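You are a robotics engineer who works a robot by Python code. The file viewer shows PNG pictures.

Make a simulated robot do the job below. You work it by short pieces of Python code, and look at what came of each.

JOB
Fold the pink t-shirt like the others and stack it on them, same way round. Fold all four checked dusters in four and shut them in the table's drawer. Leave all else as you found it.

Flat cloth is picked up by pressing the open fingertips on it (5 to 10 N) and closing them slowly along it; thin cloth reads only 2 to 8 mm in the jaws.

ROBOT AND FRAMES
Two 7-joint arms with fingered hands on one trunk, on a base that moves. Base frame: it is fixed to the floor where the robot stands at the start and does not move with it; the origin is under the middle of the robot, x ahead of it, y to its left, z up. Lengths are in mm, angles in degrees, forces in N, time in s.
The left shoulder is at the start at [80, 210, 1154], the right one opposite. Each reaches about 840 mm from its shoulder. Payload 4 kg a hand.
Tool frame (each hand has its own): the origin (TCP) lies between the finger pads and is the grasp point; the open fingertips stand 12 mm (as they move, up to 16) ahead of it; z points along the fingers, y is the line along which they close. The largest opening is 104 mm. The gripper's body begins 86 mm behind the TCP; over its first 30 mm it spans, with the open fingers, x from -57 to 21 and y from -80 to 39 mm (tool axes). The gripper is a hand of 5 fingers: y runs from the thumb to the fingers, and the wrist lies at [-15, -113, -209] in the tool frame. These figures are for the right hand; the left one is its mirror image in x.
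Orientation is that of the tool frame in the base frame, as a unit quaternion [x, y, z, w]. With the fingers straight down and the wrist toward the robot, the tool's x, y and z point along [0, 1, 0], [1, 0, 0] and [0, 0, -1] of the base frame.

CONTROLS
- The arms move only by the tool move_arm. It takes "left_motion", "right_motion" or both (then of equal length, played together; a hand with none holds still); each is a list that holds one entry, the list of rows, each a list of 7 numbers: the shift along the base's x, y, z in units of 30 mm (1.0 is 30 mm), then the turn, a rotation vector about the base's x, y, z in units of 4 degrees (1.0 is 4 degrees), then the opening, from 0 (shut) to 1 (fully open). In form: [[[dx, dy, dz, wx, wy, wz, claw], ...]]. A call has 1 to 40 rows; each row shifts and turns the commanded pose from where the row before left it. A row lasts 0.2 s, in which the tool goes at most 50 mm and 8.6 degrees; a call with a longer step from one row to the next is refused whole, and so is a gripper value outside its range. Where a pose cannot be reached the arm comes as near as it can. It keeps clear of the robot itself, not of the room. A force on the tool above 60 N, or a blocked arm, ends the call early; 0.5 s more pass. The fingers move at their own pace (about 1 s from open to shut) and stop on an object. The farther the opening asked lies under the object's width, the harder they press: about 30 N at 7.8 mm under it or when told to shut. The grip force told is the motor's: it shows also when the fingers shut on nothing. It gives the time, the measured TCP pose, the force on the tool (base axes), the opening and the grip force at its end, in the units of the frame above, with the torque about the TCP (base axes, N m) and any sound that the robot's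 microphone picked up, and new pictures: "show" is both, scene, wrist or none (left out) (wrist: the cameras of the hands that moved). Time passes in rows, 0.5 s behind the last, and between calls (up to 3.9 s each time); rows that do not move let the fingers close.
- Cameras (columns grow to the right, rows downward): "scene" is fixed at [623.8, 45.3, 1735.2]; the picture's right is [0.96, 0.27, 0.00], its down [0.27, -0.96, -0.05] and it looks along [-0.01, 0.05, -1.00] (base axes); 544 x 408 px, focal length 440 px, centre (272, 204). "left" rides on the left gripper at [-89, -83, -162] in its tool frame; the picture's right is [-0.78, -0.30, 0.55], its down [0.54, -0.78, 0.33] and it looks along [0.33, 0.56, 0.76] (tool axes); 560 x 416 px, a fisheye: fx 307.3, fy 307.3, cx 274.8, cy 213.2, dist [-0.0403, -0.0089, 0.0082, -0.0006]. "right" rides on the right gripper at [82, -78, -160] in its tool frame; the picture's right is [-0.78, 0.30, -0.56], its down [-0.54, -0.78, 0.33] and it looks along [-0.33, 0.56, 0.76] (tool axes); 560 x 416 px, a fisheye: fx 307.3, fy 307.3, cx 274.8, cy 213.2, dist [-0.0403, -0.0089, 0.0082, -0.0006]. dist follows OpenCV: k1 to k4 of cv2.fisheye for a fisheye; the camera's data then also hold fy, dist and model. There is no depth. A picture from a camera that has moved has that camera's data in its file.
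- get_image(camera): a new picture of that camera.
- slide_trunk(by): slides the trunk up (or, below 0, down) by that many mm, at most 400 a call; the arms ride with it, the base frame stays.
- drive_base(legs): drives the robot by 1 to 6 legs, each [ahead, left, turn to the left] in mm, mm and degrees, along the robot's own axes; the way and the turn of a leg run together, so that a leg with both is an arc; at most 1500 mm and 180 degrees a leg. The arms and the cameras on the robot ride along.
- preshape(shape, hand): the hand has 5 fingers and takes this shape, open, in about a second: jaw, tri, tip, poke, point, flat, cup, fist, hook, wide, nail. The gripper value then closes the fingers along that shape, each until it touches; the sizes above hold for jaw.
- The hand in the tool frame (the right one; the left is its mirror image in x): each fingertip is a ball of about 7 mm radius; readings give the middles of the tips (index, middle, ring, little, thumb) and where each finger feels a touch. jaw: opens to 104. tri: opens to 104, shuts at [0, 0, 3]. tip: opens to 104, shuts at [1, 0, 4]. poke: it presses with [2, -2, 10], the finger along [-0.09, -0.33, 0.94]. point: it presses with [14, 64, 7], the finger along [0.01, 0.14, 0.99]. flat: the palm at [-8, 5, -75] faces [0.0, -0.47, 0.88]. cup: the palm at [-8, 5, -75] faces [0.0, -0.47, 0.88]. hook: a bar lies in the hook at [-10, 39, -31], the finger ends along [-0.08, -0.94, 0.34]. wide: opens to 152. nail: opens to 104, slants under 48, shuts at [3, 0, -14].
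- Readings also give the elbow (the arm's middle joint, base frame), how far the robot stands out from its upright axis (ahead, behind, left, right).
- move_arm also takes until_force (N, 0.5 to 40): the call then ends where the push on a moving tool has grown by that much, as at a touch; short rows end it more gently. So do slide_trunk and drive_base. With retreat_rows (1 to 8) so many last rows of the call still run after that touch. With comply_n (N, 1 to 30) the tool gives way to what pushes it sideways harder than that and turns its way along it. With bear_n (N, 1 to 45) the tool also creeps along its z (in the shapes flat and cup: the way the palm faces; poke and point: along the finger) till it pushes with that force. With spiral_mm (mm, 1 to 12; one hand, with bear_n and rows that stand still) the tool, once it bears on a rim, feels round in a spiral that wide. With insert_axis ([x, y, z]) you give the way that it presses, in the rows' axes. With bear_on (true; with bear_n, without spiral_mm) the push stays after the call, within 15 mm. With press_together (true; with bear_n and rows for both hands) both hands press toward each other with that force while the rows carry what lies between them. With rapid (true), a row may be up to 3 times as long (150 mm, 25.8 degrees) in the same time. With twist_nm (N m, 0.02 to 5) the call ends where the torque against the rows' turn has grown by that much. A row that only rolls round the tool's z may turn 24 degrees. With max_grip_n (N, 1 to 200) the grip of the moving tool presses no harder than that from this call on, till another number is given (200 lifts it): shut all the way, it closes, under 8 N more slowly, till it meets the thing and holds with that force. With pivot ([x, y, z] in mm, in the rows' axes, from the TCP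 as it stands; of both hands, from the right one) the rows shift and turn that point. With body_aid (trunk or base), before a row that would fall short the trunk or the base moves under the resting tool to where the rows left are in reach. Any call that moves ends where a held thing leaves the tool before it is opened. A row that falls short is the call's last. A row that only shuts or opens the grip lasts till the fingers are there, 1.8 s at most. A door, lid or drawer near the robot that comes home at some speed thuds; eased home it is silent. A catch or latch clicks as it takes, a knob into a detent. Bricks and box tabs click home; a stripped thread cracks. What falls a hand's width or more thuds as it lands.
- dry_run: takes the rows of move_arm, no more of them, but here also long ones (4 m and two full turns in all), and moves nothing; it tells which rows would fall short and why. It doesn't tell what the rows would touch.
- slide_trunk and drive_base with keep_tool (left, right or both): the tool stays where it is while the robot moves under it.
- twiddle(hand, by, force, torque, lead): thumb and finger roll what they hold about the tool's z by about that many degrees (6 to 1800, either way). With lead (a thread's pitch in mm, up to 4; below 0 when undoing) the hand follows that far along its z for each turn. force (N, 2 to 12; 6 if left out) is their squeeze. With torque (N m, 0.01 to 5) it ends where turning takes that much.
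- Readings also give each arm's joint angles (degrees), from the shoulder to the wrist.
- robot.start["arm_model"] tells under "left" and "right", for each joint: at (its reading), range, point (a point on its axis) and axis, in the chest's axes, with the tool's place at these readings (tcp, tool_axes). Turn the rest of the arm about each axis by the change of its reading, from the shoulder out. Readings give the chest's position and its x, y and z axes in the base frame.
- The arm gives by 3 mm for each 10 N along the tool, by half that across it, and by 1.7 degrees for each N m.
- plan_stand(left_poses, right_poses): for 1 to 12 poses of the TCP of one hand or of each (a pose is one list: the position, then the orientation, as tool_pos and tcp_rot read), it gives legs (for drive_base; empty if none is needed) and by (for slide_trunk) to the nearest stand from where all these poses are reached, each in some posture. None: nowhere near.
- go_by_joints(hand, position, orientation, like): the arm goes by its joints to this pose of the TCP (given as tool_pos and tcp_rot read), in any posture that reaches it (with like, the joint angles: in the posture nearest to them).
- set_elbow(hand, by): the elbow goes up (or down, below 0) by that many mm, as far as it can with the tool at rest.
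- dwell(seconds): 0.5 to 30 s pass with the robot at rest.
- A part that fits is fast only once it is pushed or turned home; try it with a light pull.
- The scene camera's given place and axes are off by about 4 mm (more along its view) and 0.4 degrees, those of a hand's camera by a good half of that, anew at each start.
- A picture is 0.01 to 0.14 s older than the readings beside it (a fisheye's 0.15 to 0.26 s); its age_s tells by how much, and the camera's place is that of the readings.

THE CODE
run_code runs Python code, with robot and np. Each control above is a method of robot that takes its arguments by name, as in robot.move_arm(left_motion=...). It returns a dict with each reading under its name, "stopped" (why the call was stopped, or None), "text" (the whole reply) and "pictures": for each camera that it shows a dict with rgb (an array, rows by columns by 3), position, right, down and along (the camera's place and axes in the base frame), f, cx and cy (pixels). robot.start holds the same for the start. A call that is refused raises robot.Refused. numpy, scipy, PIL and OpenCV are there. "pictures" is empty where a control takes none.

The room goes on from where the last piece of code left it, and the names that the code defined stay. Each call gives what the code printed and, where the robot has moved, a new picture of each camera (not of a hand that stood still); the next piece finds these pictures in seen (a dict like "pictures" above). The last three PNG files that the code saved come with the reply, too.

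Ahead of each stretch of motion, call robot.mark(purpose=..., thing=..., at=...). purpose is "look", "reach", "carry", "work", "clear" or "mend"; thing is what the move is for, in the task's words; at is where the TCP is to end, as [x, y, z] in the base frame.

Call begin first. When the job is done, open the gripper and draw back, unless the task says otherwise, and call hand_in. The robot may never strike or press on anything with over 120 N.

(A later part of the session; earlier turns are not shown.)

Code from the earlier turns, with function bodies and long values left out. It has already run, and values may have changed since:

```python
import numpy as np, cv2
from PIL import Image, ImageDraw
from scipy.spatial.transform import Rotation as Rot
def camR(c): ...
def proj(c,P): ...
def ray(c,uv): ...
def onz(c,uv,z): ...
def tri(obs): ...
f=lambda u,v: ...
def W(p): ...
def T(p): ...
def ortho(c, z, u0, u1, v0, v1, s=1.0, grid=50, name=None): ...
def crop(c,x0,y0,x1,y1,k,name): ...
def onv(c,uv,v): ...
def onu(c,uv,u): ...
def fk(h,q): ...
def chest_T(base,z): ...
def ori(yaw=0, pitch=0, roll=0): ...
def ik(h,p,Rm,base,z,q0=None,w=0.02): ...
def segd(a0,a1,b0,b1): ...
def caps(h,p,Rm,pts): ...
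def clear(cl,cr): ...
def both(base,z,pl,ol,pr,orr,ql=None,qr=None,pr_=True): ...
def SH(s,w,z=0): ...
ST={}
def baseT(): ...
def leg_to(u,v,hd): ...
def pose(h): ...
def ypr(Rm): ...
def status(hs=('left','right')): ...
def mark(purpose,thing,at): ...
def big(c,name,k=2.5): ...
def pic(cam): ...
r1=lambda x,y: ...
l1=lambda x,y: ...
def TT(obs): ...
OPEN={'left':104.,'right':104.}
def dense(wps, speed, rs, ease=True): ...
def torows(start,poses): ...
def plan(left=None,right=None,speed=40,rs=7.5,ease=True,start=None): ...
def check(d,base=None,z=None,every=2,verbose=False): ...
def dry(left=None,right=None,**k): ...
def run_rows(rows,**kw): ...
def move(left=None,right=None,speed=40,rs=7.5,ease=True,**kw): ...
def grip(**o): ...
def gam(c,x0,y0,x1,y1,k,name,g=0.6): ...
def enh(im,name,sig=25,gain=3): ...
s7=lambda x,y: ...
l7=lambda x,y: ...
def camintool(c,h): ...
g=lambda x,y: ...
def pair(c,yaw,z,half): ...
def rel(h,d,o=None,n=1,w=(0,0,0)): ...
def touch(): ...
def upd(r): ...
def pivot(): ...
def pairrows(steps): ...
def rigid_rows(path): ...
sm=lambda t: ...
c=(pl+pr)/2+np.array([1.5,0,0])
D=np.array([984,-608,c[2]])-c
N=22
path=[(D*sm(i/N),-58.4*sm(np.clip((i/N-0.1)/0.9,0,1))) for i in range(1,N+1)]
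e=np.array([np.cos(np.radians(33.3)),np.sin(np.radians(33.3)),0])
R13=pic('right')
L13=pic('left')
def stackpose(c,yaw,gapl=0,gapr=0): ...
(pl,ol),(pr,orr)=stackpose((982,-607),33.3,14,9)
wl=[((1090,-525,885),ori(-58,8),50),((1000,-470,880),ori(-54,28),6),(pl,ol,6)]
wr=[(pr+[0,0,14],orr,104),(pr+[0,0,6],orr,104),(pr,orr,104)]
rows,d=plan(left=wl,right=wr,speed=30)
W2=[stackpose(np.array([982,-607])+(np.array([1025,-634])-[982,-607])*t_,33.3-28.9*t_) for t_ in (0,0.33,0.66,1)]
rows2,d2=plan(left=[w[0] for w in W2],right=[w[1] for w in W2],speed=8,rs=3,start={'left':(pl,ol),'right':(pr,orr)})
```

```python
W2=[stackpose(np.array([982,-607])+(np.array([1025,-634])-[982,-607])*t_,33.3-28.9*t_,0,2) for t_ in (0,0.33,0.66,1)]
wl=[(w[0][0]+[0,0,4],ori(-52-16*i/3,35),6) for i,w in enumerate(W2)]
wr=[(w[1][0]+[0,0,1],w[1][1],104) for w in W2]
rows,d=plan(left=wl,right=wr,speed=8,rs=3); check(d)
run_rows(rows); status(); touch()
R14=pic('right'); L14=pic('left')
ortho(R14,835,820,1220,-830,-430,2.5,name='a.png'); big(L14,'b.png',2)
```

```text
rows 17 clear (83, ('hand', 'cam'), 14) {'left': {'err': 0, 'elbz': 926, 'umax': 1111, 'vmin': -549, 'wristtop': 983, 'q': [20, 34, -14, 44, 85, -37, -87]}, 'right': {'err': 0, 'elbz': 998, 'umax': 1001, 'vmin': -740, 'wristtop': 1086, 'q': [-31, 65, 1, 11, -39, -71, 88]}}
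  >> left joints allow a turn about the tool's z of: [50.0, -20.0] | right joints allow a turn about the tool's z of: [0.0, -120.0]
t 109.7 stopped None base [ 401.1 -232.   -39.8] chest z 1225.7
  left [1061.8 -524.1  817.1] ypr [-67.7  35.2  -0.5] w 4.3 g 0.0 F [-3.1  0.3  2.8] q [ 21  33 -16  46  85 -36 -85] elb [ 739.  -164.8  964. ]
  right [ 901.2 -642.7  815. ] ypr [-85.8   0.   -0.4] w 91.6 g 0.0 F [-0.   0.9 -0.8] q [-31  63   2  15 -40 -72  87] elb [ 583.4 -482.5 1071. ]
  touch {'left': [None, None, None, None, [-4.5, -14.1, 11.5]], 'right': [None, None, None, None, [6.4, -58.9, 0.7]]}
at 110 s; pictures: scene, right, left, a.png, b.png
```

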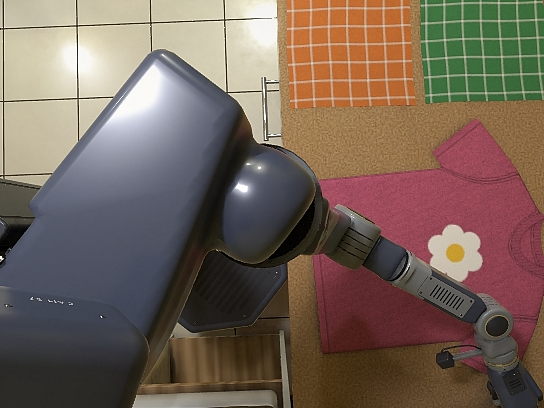

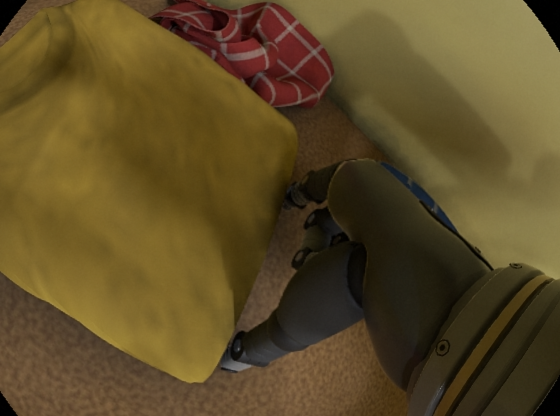

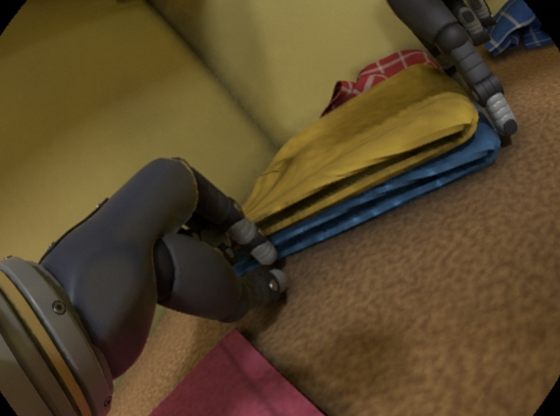

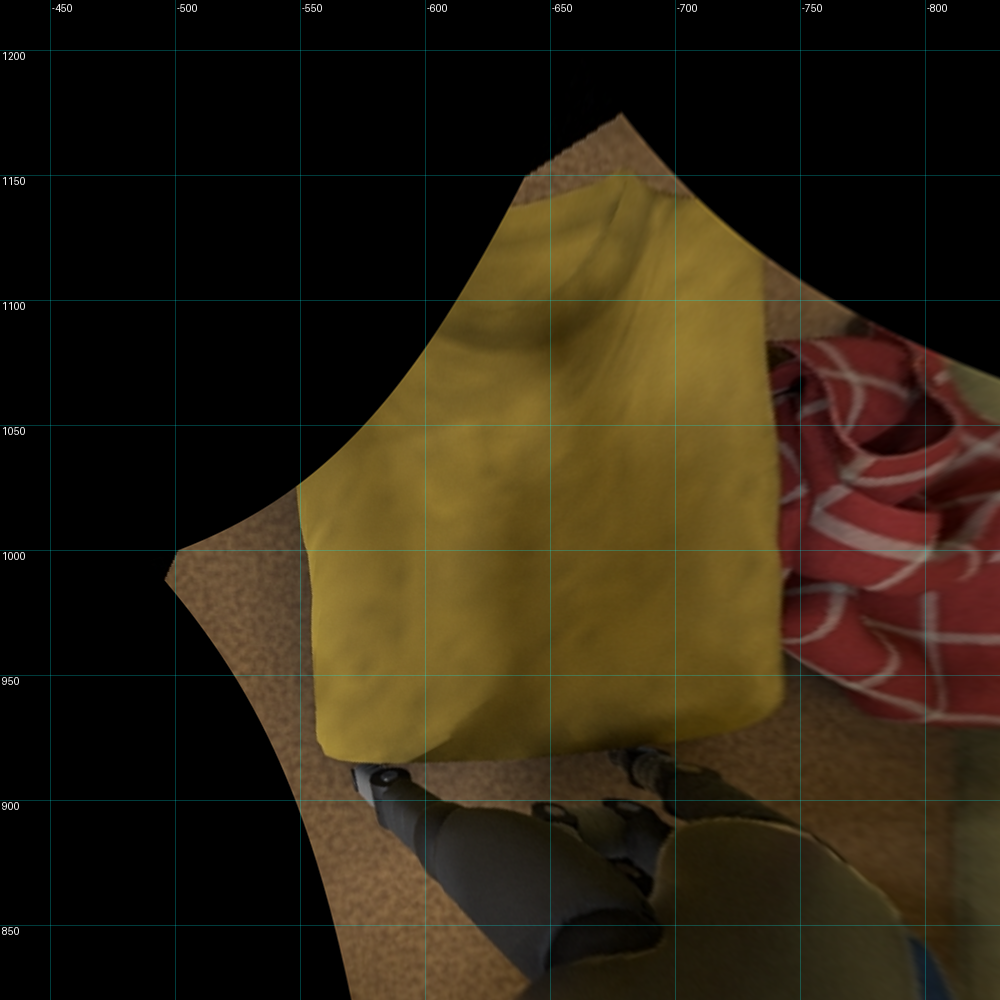

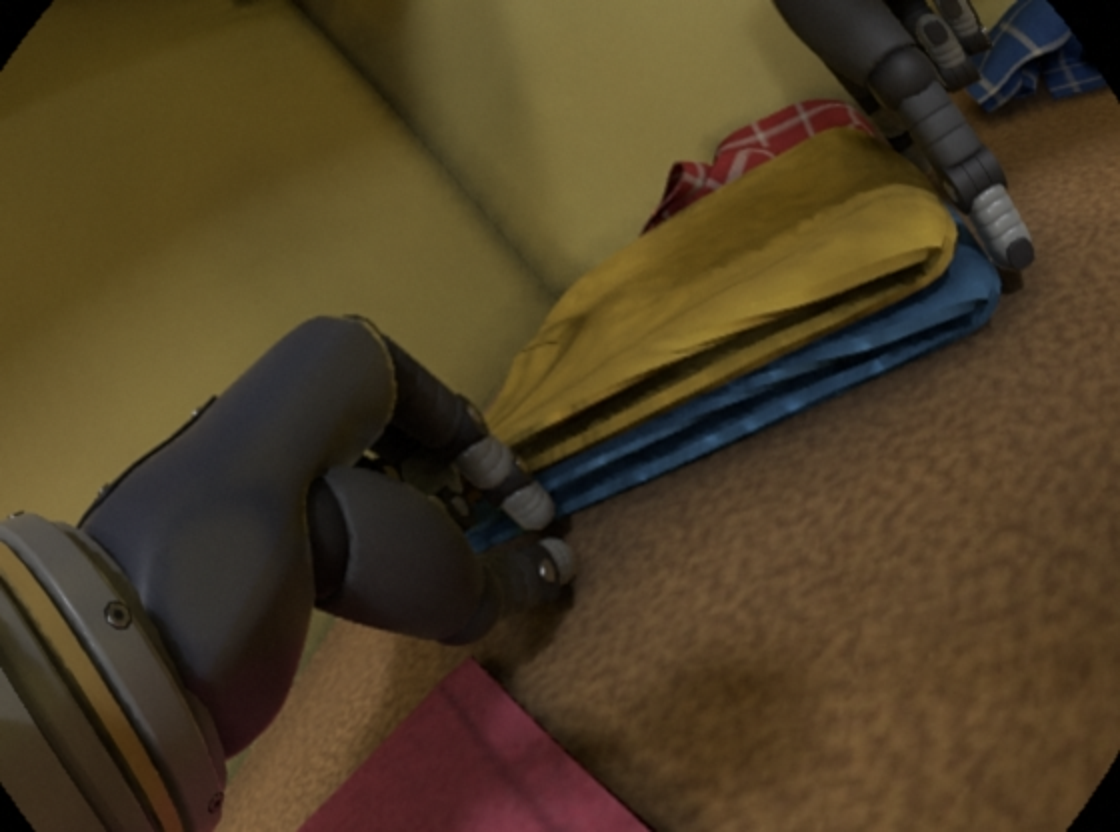

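```python
def sym(u,z,yaw,pitch,half=160,vc=-230,roll=0):
    return (np.array([u,vc+half,z],float),ori(-yaw,pitch,-roll)),(np.array([u,vc-half,z],float),ori(yaw,pitch,roll))
for ub,zc in [(200,1225),(200,1320),(250,1225),(250,1320),(300,1320)]:
    print('base',ub,zc)
    ql=np.array([0,20,0,100,0,-80,30.]); qr=ql*[1,1,1,1,1,1,-1]
    for u,z,y,p in [(712,812,40,0),(740,1050,40,20),(700,1250,40,40),(660,1315,40,45),(850,1150,35,40),(1000,1000,30,40)]:
        (pl,ol),(pr,orr)=sym(u,z,y,p)
        ql,qr=both((ub,-230,0),zc,pl,ol,pr,orr,ql,qr)
```

```text
base 200 1225
 L [  8  18  -4  85  27 -76 -45] 0 R [  2  18   4  86  25 -77 -46] 0 clear (240, ('hand', 'hand')) elb z 934 933
 L [ 11  36   2 102  41 -95 -33] 0 R [  6  36   9 102  38 -97 -35] 0 clear (267, ('hand', 'hand')) elb z 971 972
 L [  12   56   11  112   54 -103  -16] 0 R [   7   57   16  112   50 -107  -18] 0 clear (276, ('fing', 'fing')) elb z 1043 1048
 L [  13   67   13  115   57 -109   -6] 0 R [   8   68   18  115   53 -113   -9] 0 clear (276, ('fing', 'fing')) elb z 1090 1096
 L [  8  49   7  86  46 -75 -36] 0 R [  3  49  14  86  43 -77 -38] 0 clear (277, ('fing', 'fing')) elb z 1013 1015
 L [  4  59  13  34  57 -44 -72] 0 R [  2  59  18  35  53 -45 -73] 0 clear (278, ('fing', 'fing')) elb z 1054 1056
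base 200 1320
 L [  8  15  -3  70  30 -61 -54] 0 R [  2  15   4  70  29 -61 -55] 0 clear (240, ('hand', 'hand')) elb z 1026 1025
 L [ 12  23   1  98  42 -81 -44] 0 R [  7  23   8  98  41 -83 -45] 0 clear (267, ('hand', 'hand')) elb z 1036 1036
 L [ 15  35   8 116  57 -92 -27] 0 R [ 10  36  14 116  54 -94 -29] 0 clear (276, ('fing', 'fing')) elb z 1065 1067
 L [ 17  43  10 123  62 -98 -16] 0 R [  12   44   16  123   59 -101  -18] 0 clear (276, ('fing', 'fing')) elb z 1089 1092
 L [  9  36   5  84  52 -65 -47] 0 R [  5  37  11  84  50 -67 -48] 0 clear (277, ('fing', 'fing')) elb z 1068 1069
 L [   5   61   21   13   72  -39 -101] 0 R [   5   61   25   13   68  -39 -101] 0 clear (278, ('fing', 'fing')) elb z 1157 1159
base 250 1225
 L [  7   8   0  96  26 -79 -46] 0 R [  3   8   4  96  26 -79 -46] 0 clear (240, ('hand', 'hand')) elb z 926 926
 L [  10   30    5  113   42 -100  -31] 0 R [   7   30    9  113   41 -101  -32] 0 clear (267, ('hand', 'hand')) elb z 956 956
 L [  12   56   14  121   57 -111  -10] 0 R [  10   57   17  121   55 -113  -11] 0 clear (276, ('fing', 'fing')) elb z 1043 1046
 L [  16   69   15  122   64 -115    3] 0 R [  16   69   15  122   64 -115    3] 0 clear (276, ('fing', 'fing')) elb z 1100 1100
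 L [ 10  43   6  98  47 -79 -31] 0 R [ 10  43   6  98  47 -79 -31] 0 clear (277, ('fing', 'fing')) elb z 992 992
 L [  5  47   7  55  54 -48 -61] 0 R [  5  47   7  55  54 -48 -60] 0 clear (278, ('fing', 'fing')) elb z 1006 1006
base 250 1320
 L [  6   5   1  81  29 -62 -55] 0 R [  3   5   3  81  29 -63 -55] 0 clear (240, ('hand', 'hand')) elb z 1020 1020
 L [ 11  15   5 109  43 -85 -44] 0 R [  8  15   8 109  42 -85 -44] 0 clear (267, ('hand', 'hand')) elb z 1025 1025
 L [ 15  32  12 126  60 -98 -24] 0 R [ 13  32  14 126  59 -99 -24] 0 clear (276, ('fing', 'fing')) elb z 1055 1056
 L [  19   43   15  132   67 -105  -10] 0 R [  16   43   17  132   66 -106  -11] 0 clear (276, ('fing', 'fing')) elb z 1087 1089
 L [  9  29   7  96  52 -69 -44] 0 R [  7  29   9  96  51 -70 -45] 0 clear (277, ('fing', 'fing')) elb z 1049 1049
 L [  3  44  13  42  67 -42 -83] 0 R [  3  44  15  42  65 -43 -83] 0 clear (278, ('fing', 'fing')) elb z 1092 1093
base 300 1320
 L [  1  -4   6  90  30 -62 -56] 0 R [  4  -4   4  90  30 -62 -56] 0 clear (240, ('hand', 'hand')) elb z 1022 1022
 L [  7   6  11 118  45 -88 -45] 0 R [  9   6   9 119  45 -87 -45] 0 clear (267, ('hand', 'hand')) elb z 1020 1020
 L [  16   29   18  135   66 -105  -20] 0 R [  17   29   16  135   66 -104  -20] 0 clear (276, ('fing', 'fing')) elb z 1049 1048
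 L [  21   44   21  139   76 -113   -2] 0 R [  23   44   20  139   77 -112   -2] 0 clear (276, ('fing', 'fing')) elb z 1093 1092
 L [  9  22  10 107  52 -73 -42] 0 R [ 10  22   8 107  53 -72 -42] 0 clear (277, ('fing', 'fing')) elb z 1035 1034
 L [  3  33  12  59  63 -45 -74] 0 R [  4  33  10  59  64 -45 -74] 0 clear (278, ('fing', 'fing')) elb z 1059 1058
at 110 s; pictures: none, as the robot has not moved
```

```python
b=baseT()
def rob(p,yaw,b=None):
    b=baseT() if b is None else b
    Rc,c=chest_T(b,0); return c+Rc@np.array(p,float), yaw+b[2]
pl,yl=rob((462,160,935),-40); pr,yr=rob((462,-160,935),40)
wl=[((1052,-503,828),ori(-68,33),30),((990,-450,905),ori(-73,18),80),(pl,ori(yl),104)]
wr=[((882,-644,830),ori(-83),104),((830,-640,900),ori(-60),104),(pr,ori(yr),104)]
rows,d=plan(left=wl,right=wr); check(d)
mark('clear','stack of folded t-shirts',pl)
run_rows(rows)
upd(robot.preshape(shape='jaw',hand='right')); upd(robot.preshape(shape='jaw',hand='left')); OPEN.update(left=104,right=104)
status()
R15=pic('right'); L15=pic('left')
ortho(L15,835,820,1220,-830,-430,2.2,name='a.png')
mark('reach','pink t-shirt',(712,-75,830))
l=leg_to(250,-230,3); print(l)
r=upd(robot.drive_base(legs=[l])); status()
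```

```text
rows 13 clear (97, ('hand', 'cam'), 0) {'left': {'err': 0, 'elbz': 944, 'umax': 1103, 'vmin': -531, 'wristtop': 1204, 'q': [30, 23, -28, 108, 34, -96, -27]}, 'right': {'err': 0, 'elbz': 939, 'umax': 982, 'vmin': -718, 'wristtop': 1204, 'q': [-1, 21, 9, 108, 24, -102, -37]}}
  >> left joints allow a turn about the tool's z of: [180.0, -90.0] | right joints allow a turn about the tool's z of: [240.0, -180.0]
t 115.5 stopped None base [ 401.1 -232.   -39.8] chest z 1225.1
  left [ 858.8 -405.9  934.2] ypr [-80.   -0.2   0.1] w 100.0 g 0.1 F [-0.9 -1.5 -0.8] q [ 33  24 -33 109  35 -96 -25] elb [ 704.4 -122.2  944. ]
  right [ 653.7 -651.   935. ] ypr [ 0.2 -0.1  0.2] w 98.1 g 0.0 F [ 0.1  1.  -0.7] q [  -2   21   10  109   24 -103  -38] elb [ 402.7 -495.8  938. ]
[-147.38930921892313, -46.85813501890474, 42.8]
t 118.2 stopped None base [ 248.3 -231.4    3.5] chest z 1225.1
  left [703.6 -42.2 934.6] ypr [-36.4  -0.1   0.1] w 102.3 g 0.1 F [-0.7 -2.  -0.8] q [ 33  24 -33 109  35 -96 -25] elb [396.3  56.6 944. ]
  right [ 723.9 -361.2  935.3] ypr [43.8 -0.2  0.2] w 98.1 g 0.1 F [ 0.4  0.7 -0.2] q [  -2   21   10  109   24 -103  -38] elb [ 435.7 -422.4  938. ]
at 118 s; pictures: scene, right, left, a.png
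```

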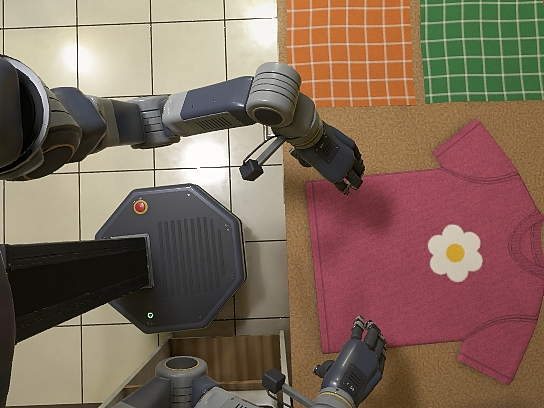

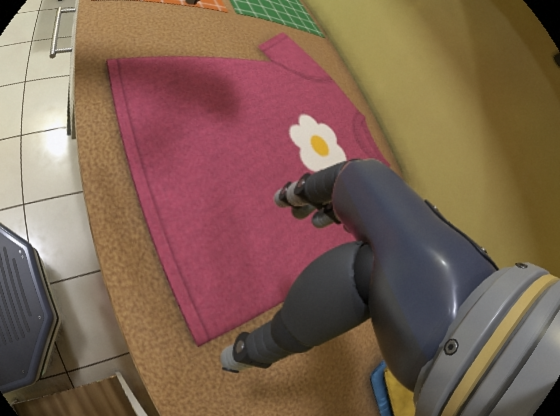

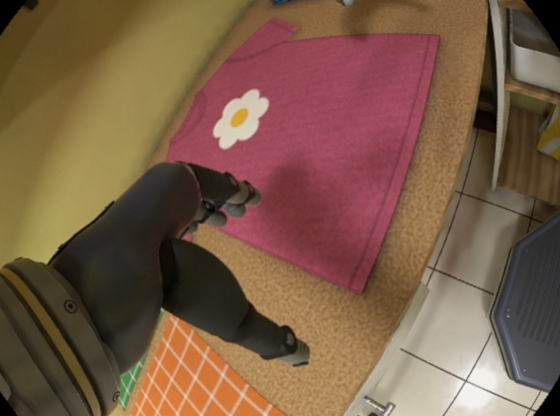

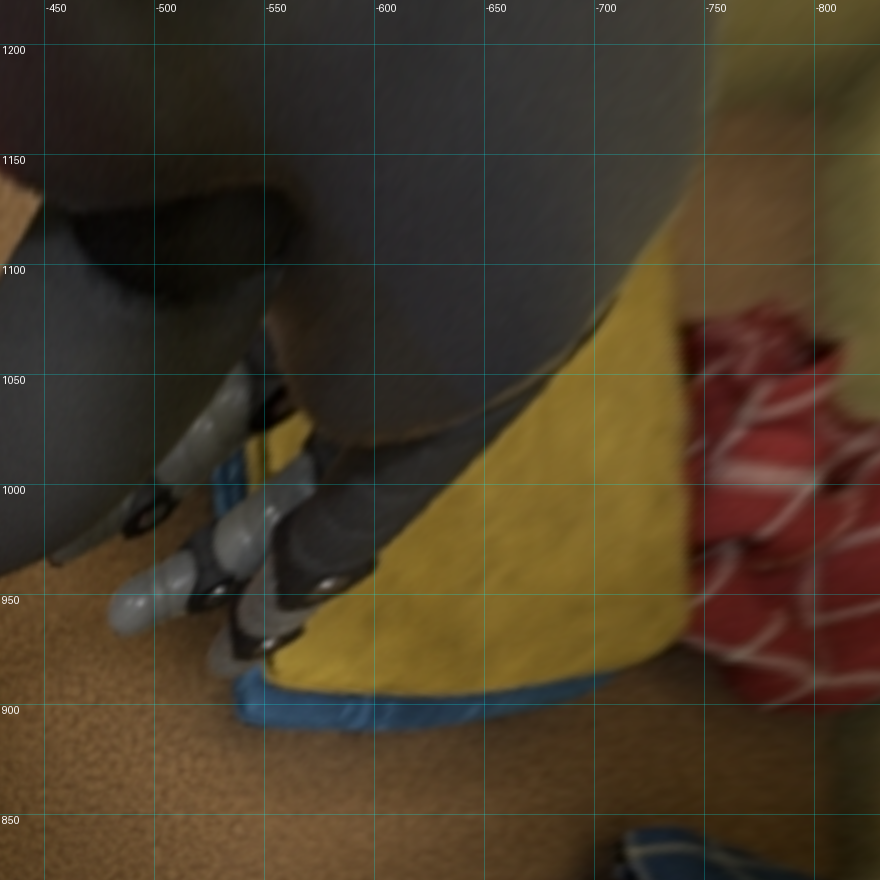

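```python
R16=pic('right'); L16=pic('left'); S16=pic('scene')
ims=[np.array(ortho(c,803,650,800,-450,-10,3,grid=25,name='x.png')) for c in (R16,L16,S16)]
Image.fromarray(np.vstack(ims)).save('a.png')
import os; os.remove('x.png')
```

```text
at 118 s; pictures: a.png
```

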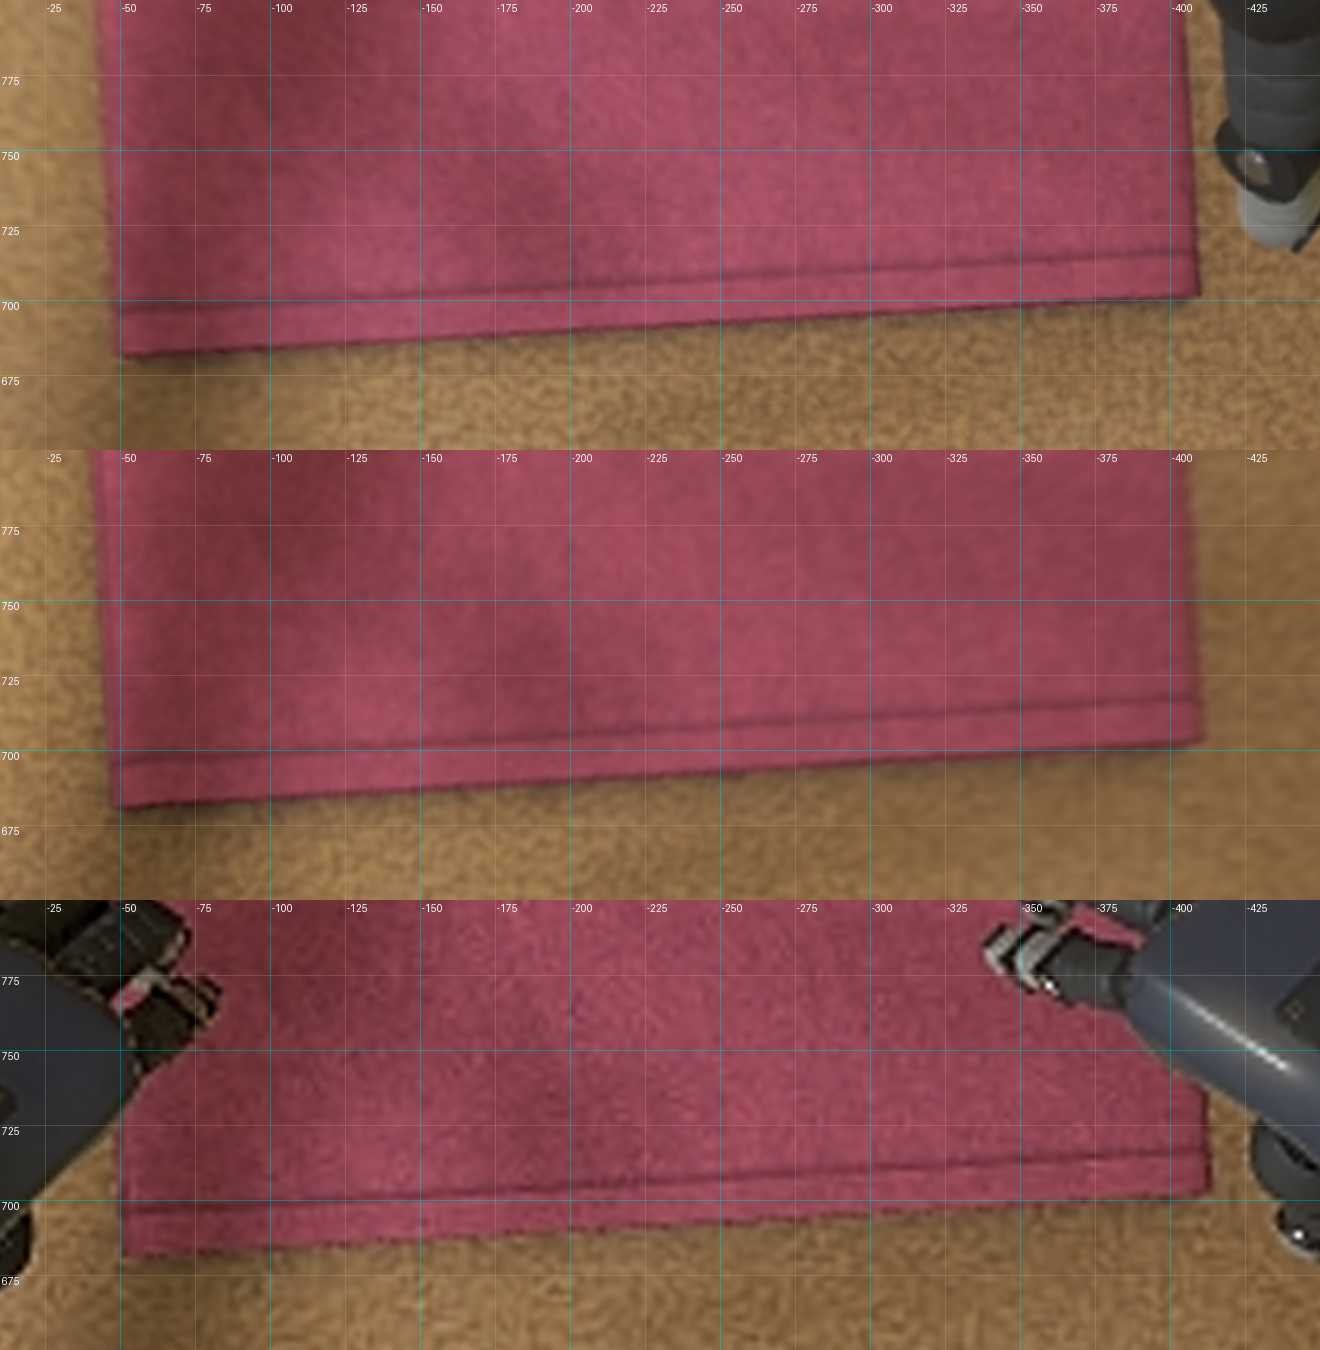

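```python
def dirv(y): return np.array([np.cos(np.radians(y)),np.sin(np.radians(y)),0])
cl=np.array([681,-48,0.]); cr=np.array([702,-410,0.])
yl,yr=3.3-43,3.3+43
pl=cl+46*dirv(yl); pr=cr+46*dirv(yr)
mark('reach','pink t-shirt',pl+[0,0,814])
move(left=[(pl+[0,0,850],ori(yl,1.2),50),(pl+[0,0,819],ori(yl,1.2),50)],right=[(pr+[0,0,850],ori(yr,1.2),50),(pr+[0,0,819],ori(yr,1.2),50)],speed=[32,14])
status(); print(ST['right_fingertips'],ST['left_fingertips'])
grip(left=[50]*5,right=[50]*5,bear_n=7); status(); touch(); print(ST['right_fingertips'],ST['left_fingertips'])
cs=[44,37,30,23,16,9,3,0,0,0]
grip(left=cs,right=cs,bear_n=7); status(); touch(); print(ST['right_fingertips'],ST['left_fingertips'])
crop(pic('right'),150,180,400,380,4,'a.png'); crop(pic('left'),160,180,410,380,4,'b.png');
```

```text
>> left joints allow a turn about the tool's z of: [170.0, -130.0] | right joints allow a turn about the tool's z of: [230.0, -160.0]
t 120.0 stopped None base [ 248.2 -231.3    3.5] chest z 1225.1
  left [716.5 -77.6 818.6] ypr [-39.6   1.1   0.2] w 49.6 g 0.1 F [ 0.5 -1.7  1.2] q [ 31  12 -36  96  30 -75 -38] elb [348.9  20.3 928. ]
  right [ 733.8 -377.   818.6] ypr [46.1  1.1 -0.2] w 49.7 g 0.1 F [-0.1 -1.6 -1.4] q [  0  10  12  96  28 -82 -52] elb [ 380.1 -428.7  927. ]
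[[6.2, 32.2, 4.1], [-11.1, 33.3, 4.2], [-27.9, 32.9, 0.1], [-43.0, 35.3, -11.5], [0.2, -32.5, 2.5]] [[-5.8, 32.6, 3.3], [11.4, 32.3, 3.8], [27.6, 33.0, 1.3], [42.5, 34.7, -12.4], [0.4, -32.7, 2.9]]
  >> left joints allow a turn about the tool's z of: [170.0, -130.0] | right joints allow a turn about the tool's z of: [230.0, -160.0]
t 121.5 stopped None base [ 248.2 -231.3    3.5] chest z 1225.3
  left [716.1 -77.3 811.6] ypr [-39.6   1.    0.3] w 50.1 g 0.0 F [-0.4 -2.4  9.7] q [ 31  12 -36  94  30 -73 -38] elb [348.3  18.4 928. ]
  right [ 734.3 -376.7  813.1] ypr [46.1  0.9 -0.3] w 50.0 g 0.1 F [-1.7 -0.8  8.2] q [  0  10  12  94  28 -81 -53] elb [ 381.1 -429.   927. ]
  touch {'left': None, 'right': None}
[[6.2, 32.2, 4.1], [-11.1, 33.3, 4.2], [-27.9, 32.9, 0.1], [-43.0, 35.3, -11.5], [0.0, -32.8, 2.8]] [[-5.8, 32.6, 3.3], [11.4, 32.3, 3.8], [27.6, 33.0, 1.3], [42.5, 34.7, -12.4], [-0.5, -32.8, 3.3]]
  >> left joints allow a turn about the tool's z of: [160.0, -130.0] | right joints allow a turn about the tool's z of: [230.0, -160.0]
t 126.0 stopped None base [ 248.2 -231.3    3.5] chest z 1225.2
  left [718.  -78.3 810.4] ypr [-39.8   1.7   0.1] w 2.9 g 30.3 F [ 1.3 -4.5  8.7] q [ 31  11 -35  94  31 -73 -39] elb [347.   17.8 928. ]
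  right [ 735.8 -377.1  812.4] ypr [45.9  1.6 -0.4] w 9.0 g 29.9 F [ 0.1 -1.9  7.5] q [  0  10  12  94  29 -80 -53] elb [ 378.9 -429.4  926. ]
  touch {'left': None, 'right': None}
[[10.3, 13.3, 3.9], [-10.2, 13.5, 4.2], [-27.9, 7.1, 1.4], [-42.1, 8.3, -11.8], [3.8, 0.1, -1.3]] [[-12.8, 5.6, 3.7], [12.3, 8.6, 2.7], [28.2, 4.0, -0.7], [43.3, 5.4, -11.9], [-0.5, 3.8, -2.0]]
at 126 s; pictures: scene, right, left, a.png, b.png
```

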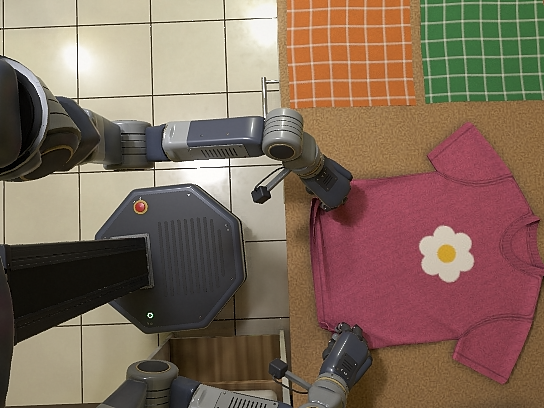

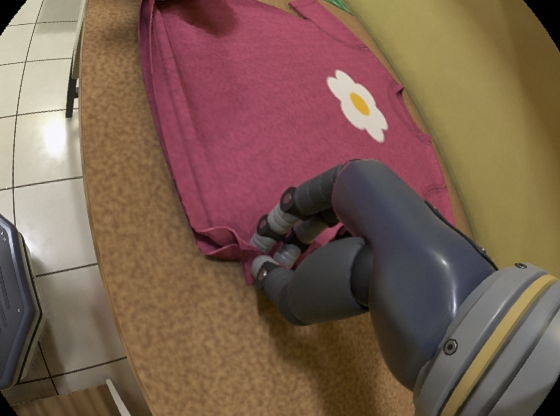

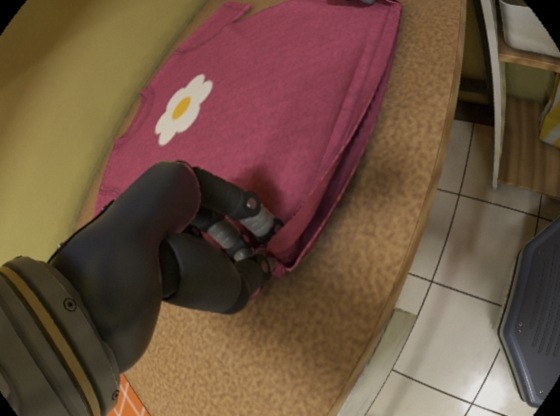

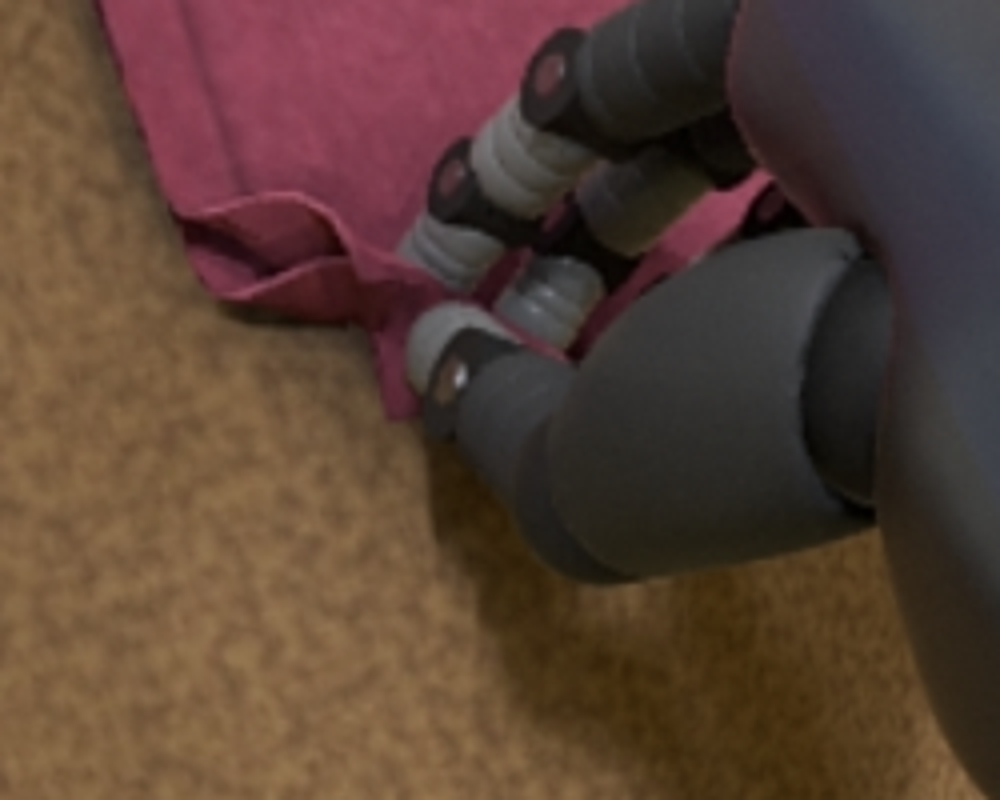

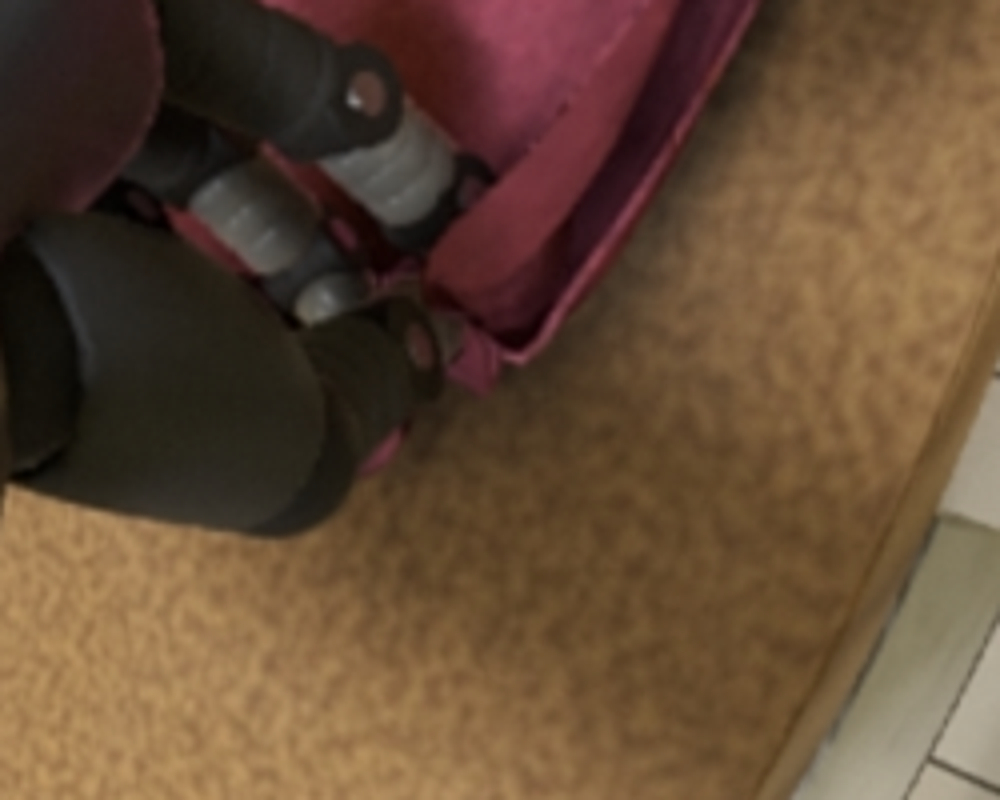

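```python
mark('work','pink t-shirt',(1150,-82,815))
S_=[sym(728,880,42,6,148,-228),sym(742,1050,40,24,147,-228),sym(725,1220,40,46,147,-228),sym(682,1298,40,55,147,-228)]
wl=[(s[0][0]+[-6*k_,0,0],s[0][1],0) for s,k_ in zip(S_,(1,.6,.2,0))]; wr=[(s[1][0]+[6*k_,0,0],s[1][1],0) for s,k_ in zip(S_,(1,.6,.2,0))]
rows,d=plan(left=wl,right=wr,speed=[18,28,28,24]); check(d)
print(robot.dry_run(left_motion=[rows['left']],right_motion=[rows['right']])['text'][:100])
run_rows(rows); status()
```

```text
rows 21 clear (220, ('hand', 'hand'), 0) {'left': {'err': 0, 'elbz': 930, 'umax': 783, 'vmin': -117, 'wristtop': 1385, 'q': [31, 52, -8, 125, 70, -81, -1]}, 'right': {'err': 0, 'elbz': 928, 'umax': 796, 'vmin': -590, 'wristtop': 1385, 'q': [8, 57, 26, 129, 58, -108, -9]}}
every row is in reach
left fingertips at the last pose, as now bent (base frame): [[673.0, 117.0, 12
  >> left joints allow a turn about the tool's z of: [150.0, -60.0] | right joints allow a turn about the tool's z of: [80.0, -140.0]
t 131.6 stopped None base [ 248.2 -231.3    3.5] chest z 1224.9
  left [ 681.   -80.3 1294. ] ypr [-39.7  54.6  -0.3] w 0.8 g 30.0 F [ 2.5 -2.1 -0.9] q [ 31  52  -7 127  70 -82   0] elb [ 500.   114.6 1024. ]
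  right [ 681.2 -374.6 1294.2] ypr [41.  54.5 -0.5] w 4.8 g 30.0 F [-0.7 -1.7  0.6] q [  22   54   14  130   68 -100   -2] elb [ 565.3 -502.9 1031. ]
at 132 s; pictures: scene, right, left
```

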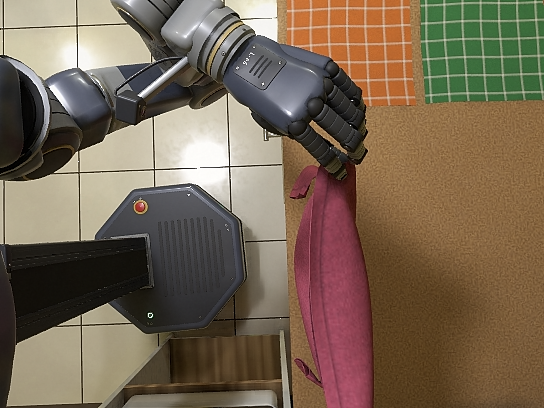

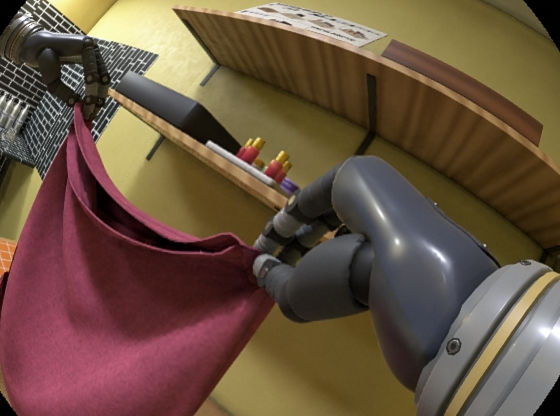

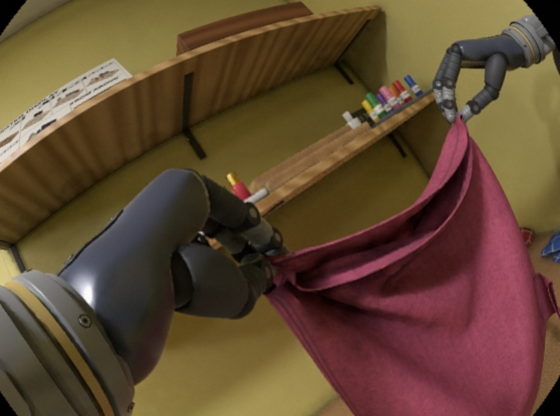

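```python
s=sym(672,1335,40,57,159,-228)
rows,d=plan(left=[s[0]],right=[s[1]],speed=12); check(d)
run_rows(rows); status()
S17=pic('scene'); crop(S17,240,110,420,408,4,'a.png'); big(pic('right'),'b.png',2); big(pic('left'),'c1.png',2)
```

```text
rows 5 clear (254, ('fing', 'fing'), 0) {'left': {'err': 0, 'elbz': 1028, 'umax': 713, 'vmin': -101, 'wristtop': 1414, 'q': [32, 59, -5, 122, 73, -83, 3]}, 'right': {'err': 0, 'elbz': 1033, 'umax': 713, 'vmin': -603, 'wristtop': 1414, 'q': [23, 62, 14, 126, 68, -100, 1]}}
  >> left joints allow a turn about the tool's z of: [130.0, -90.0] | right joints allow a turn about the tool's z of: [80.0, -130.0]
t 136.9 stopped None base [ 248.2 -231.3    3.5] chest z 1225.6
  left [ 672.3  -69.1 1335.2] ypr [-40.   56.9  -0.1] w 0.8 g 29.9 F [ 0.8 -2.9 -0.9] q [ 32  60  -4 124  74 -84   4] elb [ 518.1  131.9 1058. ]
  right [ 671.5 -386.8 1335. ] ypr [40.  57.   0.2] w 4.8 g 30.3 F [-0.7  0.7 -1.6] q [ 28  62  13 128  71 -99   4] elb [ 580.2 -535.  1066. ]
at 138 s; pictures: scene, right, left, a.png, b.png, c1.png
```

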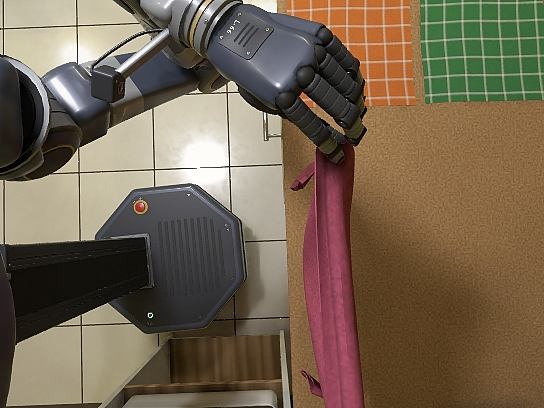

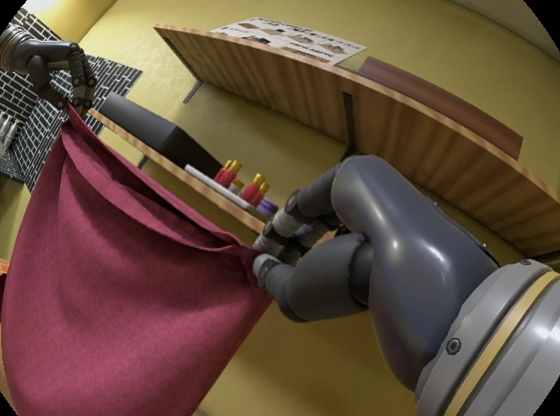

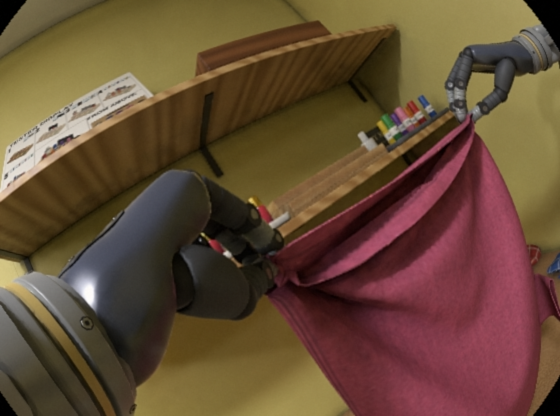

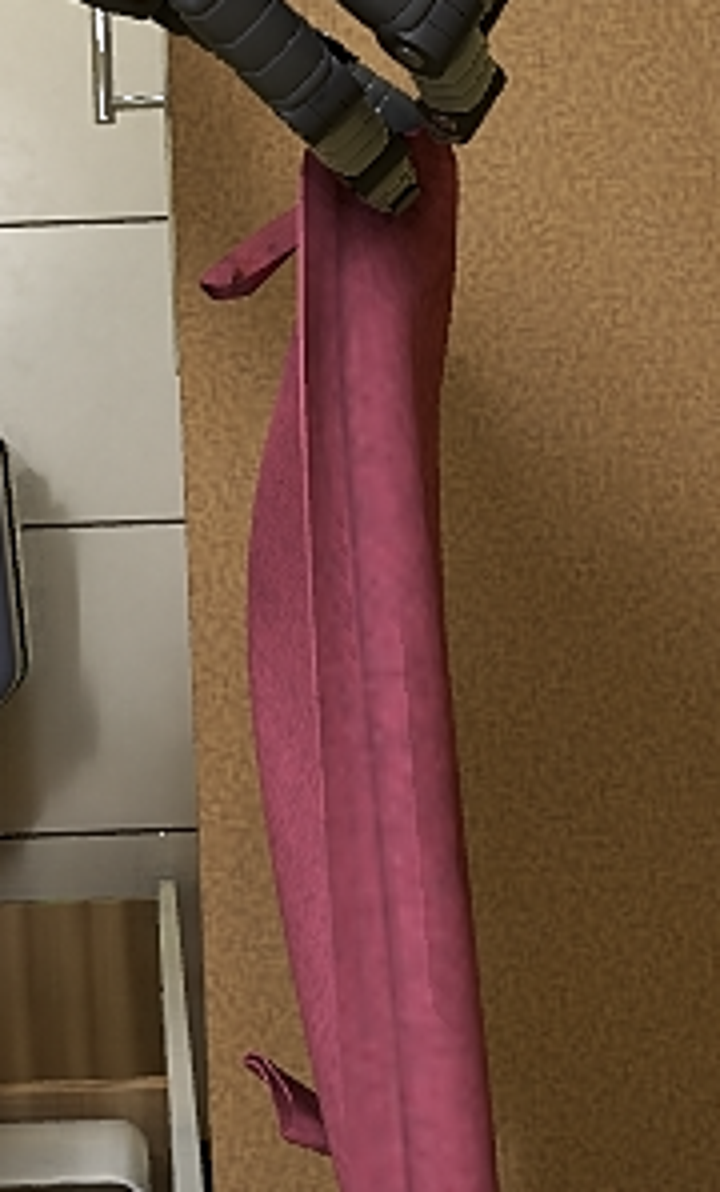

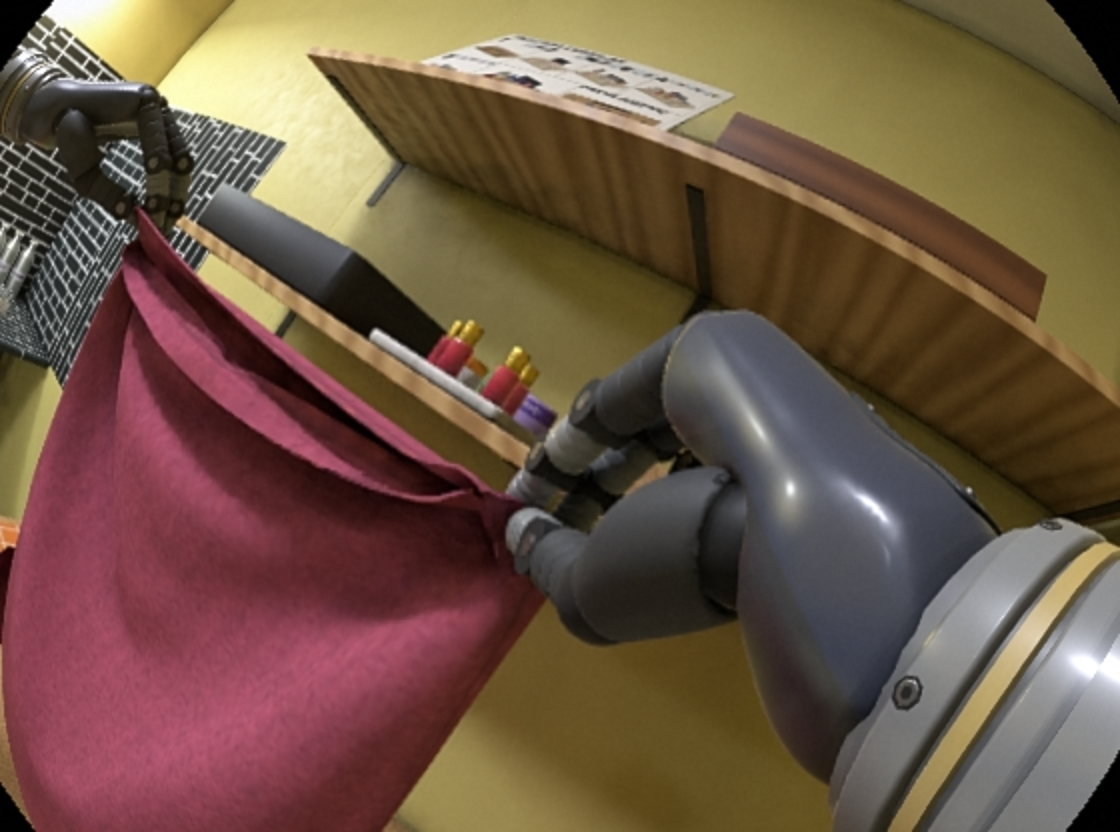

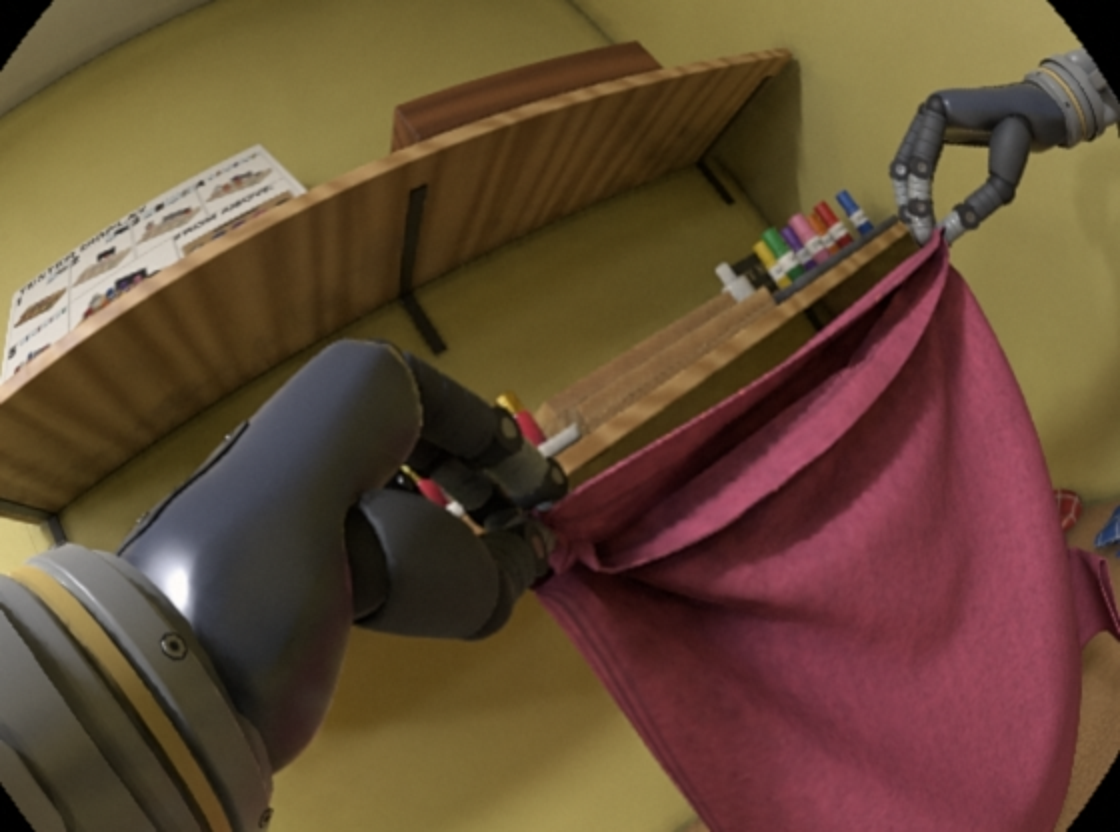

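```python
S_=[sym(690,1292,40,55,159,-228),sym(800,1178,38,48,159,-228),sym(960,1020,35,36,159,-228)]
rows,d=plan(left=[s[0] for s in S_],right=[s[1] for s in S_],speed=[18,24,24]); check(d)
run_rows(rows); status()
```

```text
rows 20 clear (274, ('fing', 'fing'), 0) {'left': {'err': 0, 'elbz': 982, 'umax': 993, 'vmin': -91, 'wristtop': 1407, 'q': [15, 49, -18, 60, 63, -51, -49]}, 'right': {'err': 0, 'elbz': 970, 'umax': 993, 'vmin': -603, 'wristtop': 1407, 'q': [14, 43, 0, 68, 53, -59, -51]}}
  >> left joints allow a turn about the tool's z of: [60.0, -170.0] | right joints allow a turn about the tool's z of: [200.0, -90.0]
t 143.4 stopped None base [ 248.2 -231.3    3.5] chest z 1225.2
  left [ 958.9  -69.3 1019.3] ypr [-35.2  35.9  -0.1] w 0.7 g 30.4 F [ 0.9 -3.5 -0.5] q [ 16  47 -18  64  62 -52 -48] elb [ 512.    60.4 1008. ]
  right [ 959.5 -387.2 1019.8] ypr [34.8 36.   0. ] w 4.8 g 30.0 F [-1.  -2.3  0.7] q [ 14  41   1  72  52 -60 -50] elb [ 526.  -468.2  987. ]
at 143 s; pictures: scene, right, left
```

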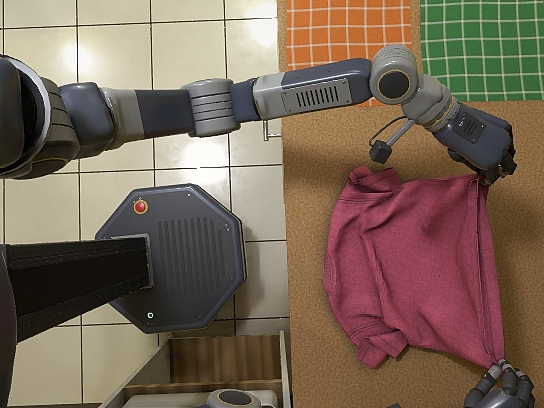

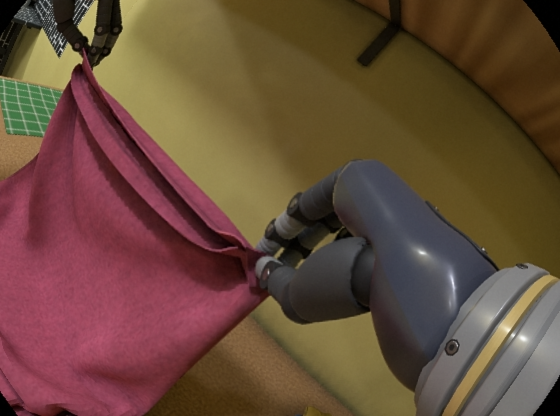

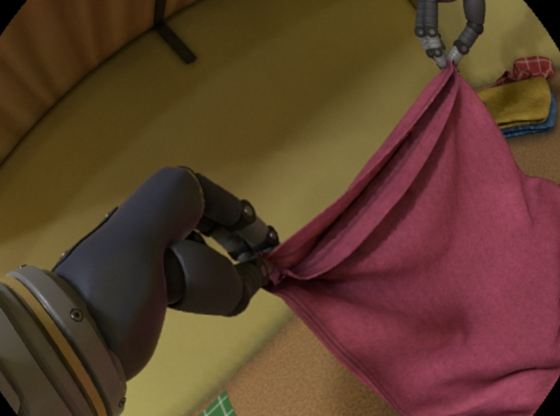

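```python
S18=pic('scene'); im=ortho(S18,805,620,1050,-520,60,2.3,name='a.png')
enh(ortho(S18,805,620,1050,-520,60,2.3,grid=0),'b.png',30,2)
```

```text
at 144 s; pictures: a.png, b.png
```

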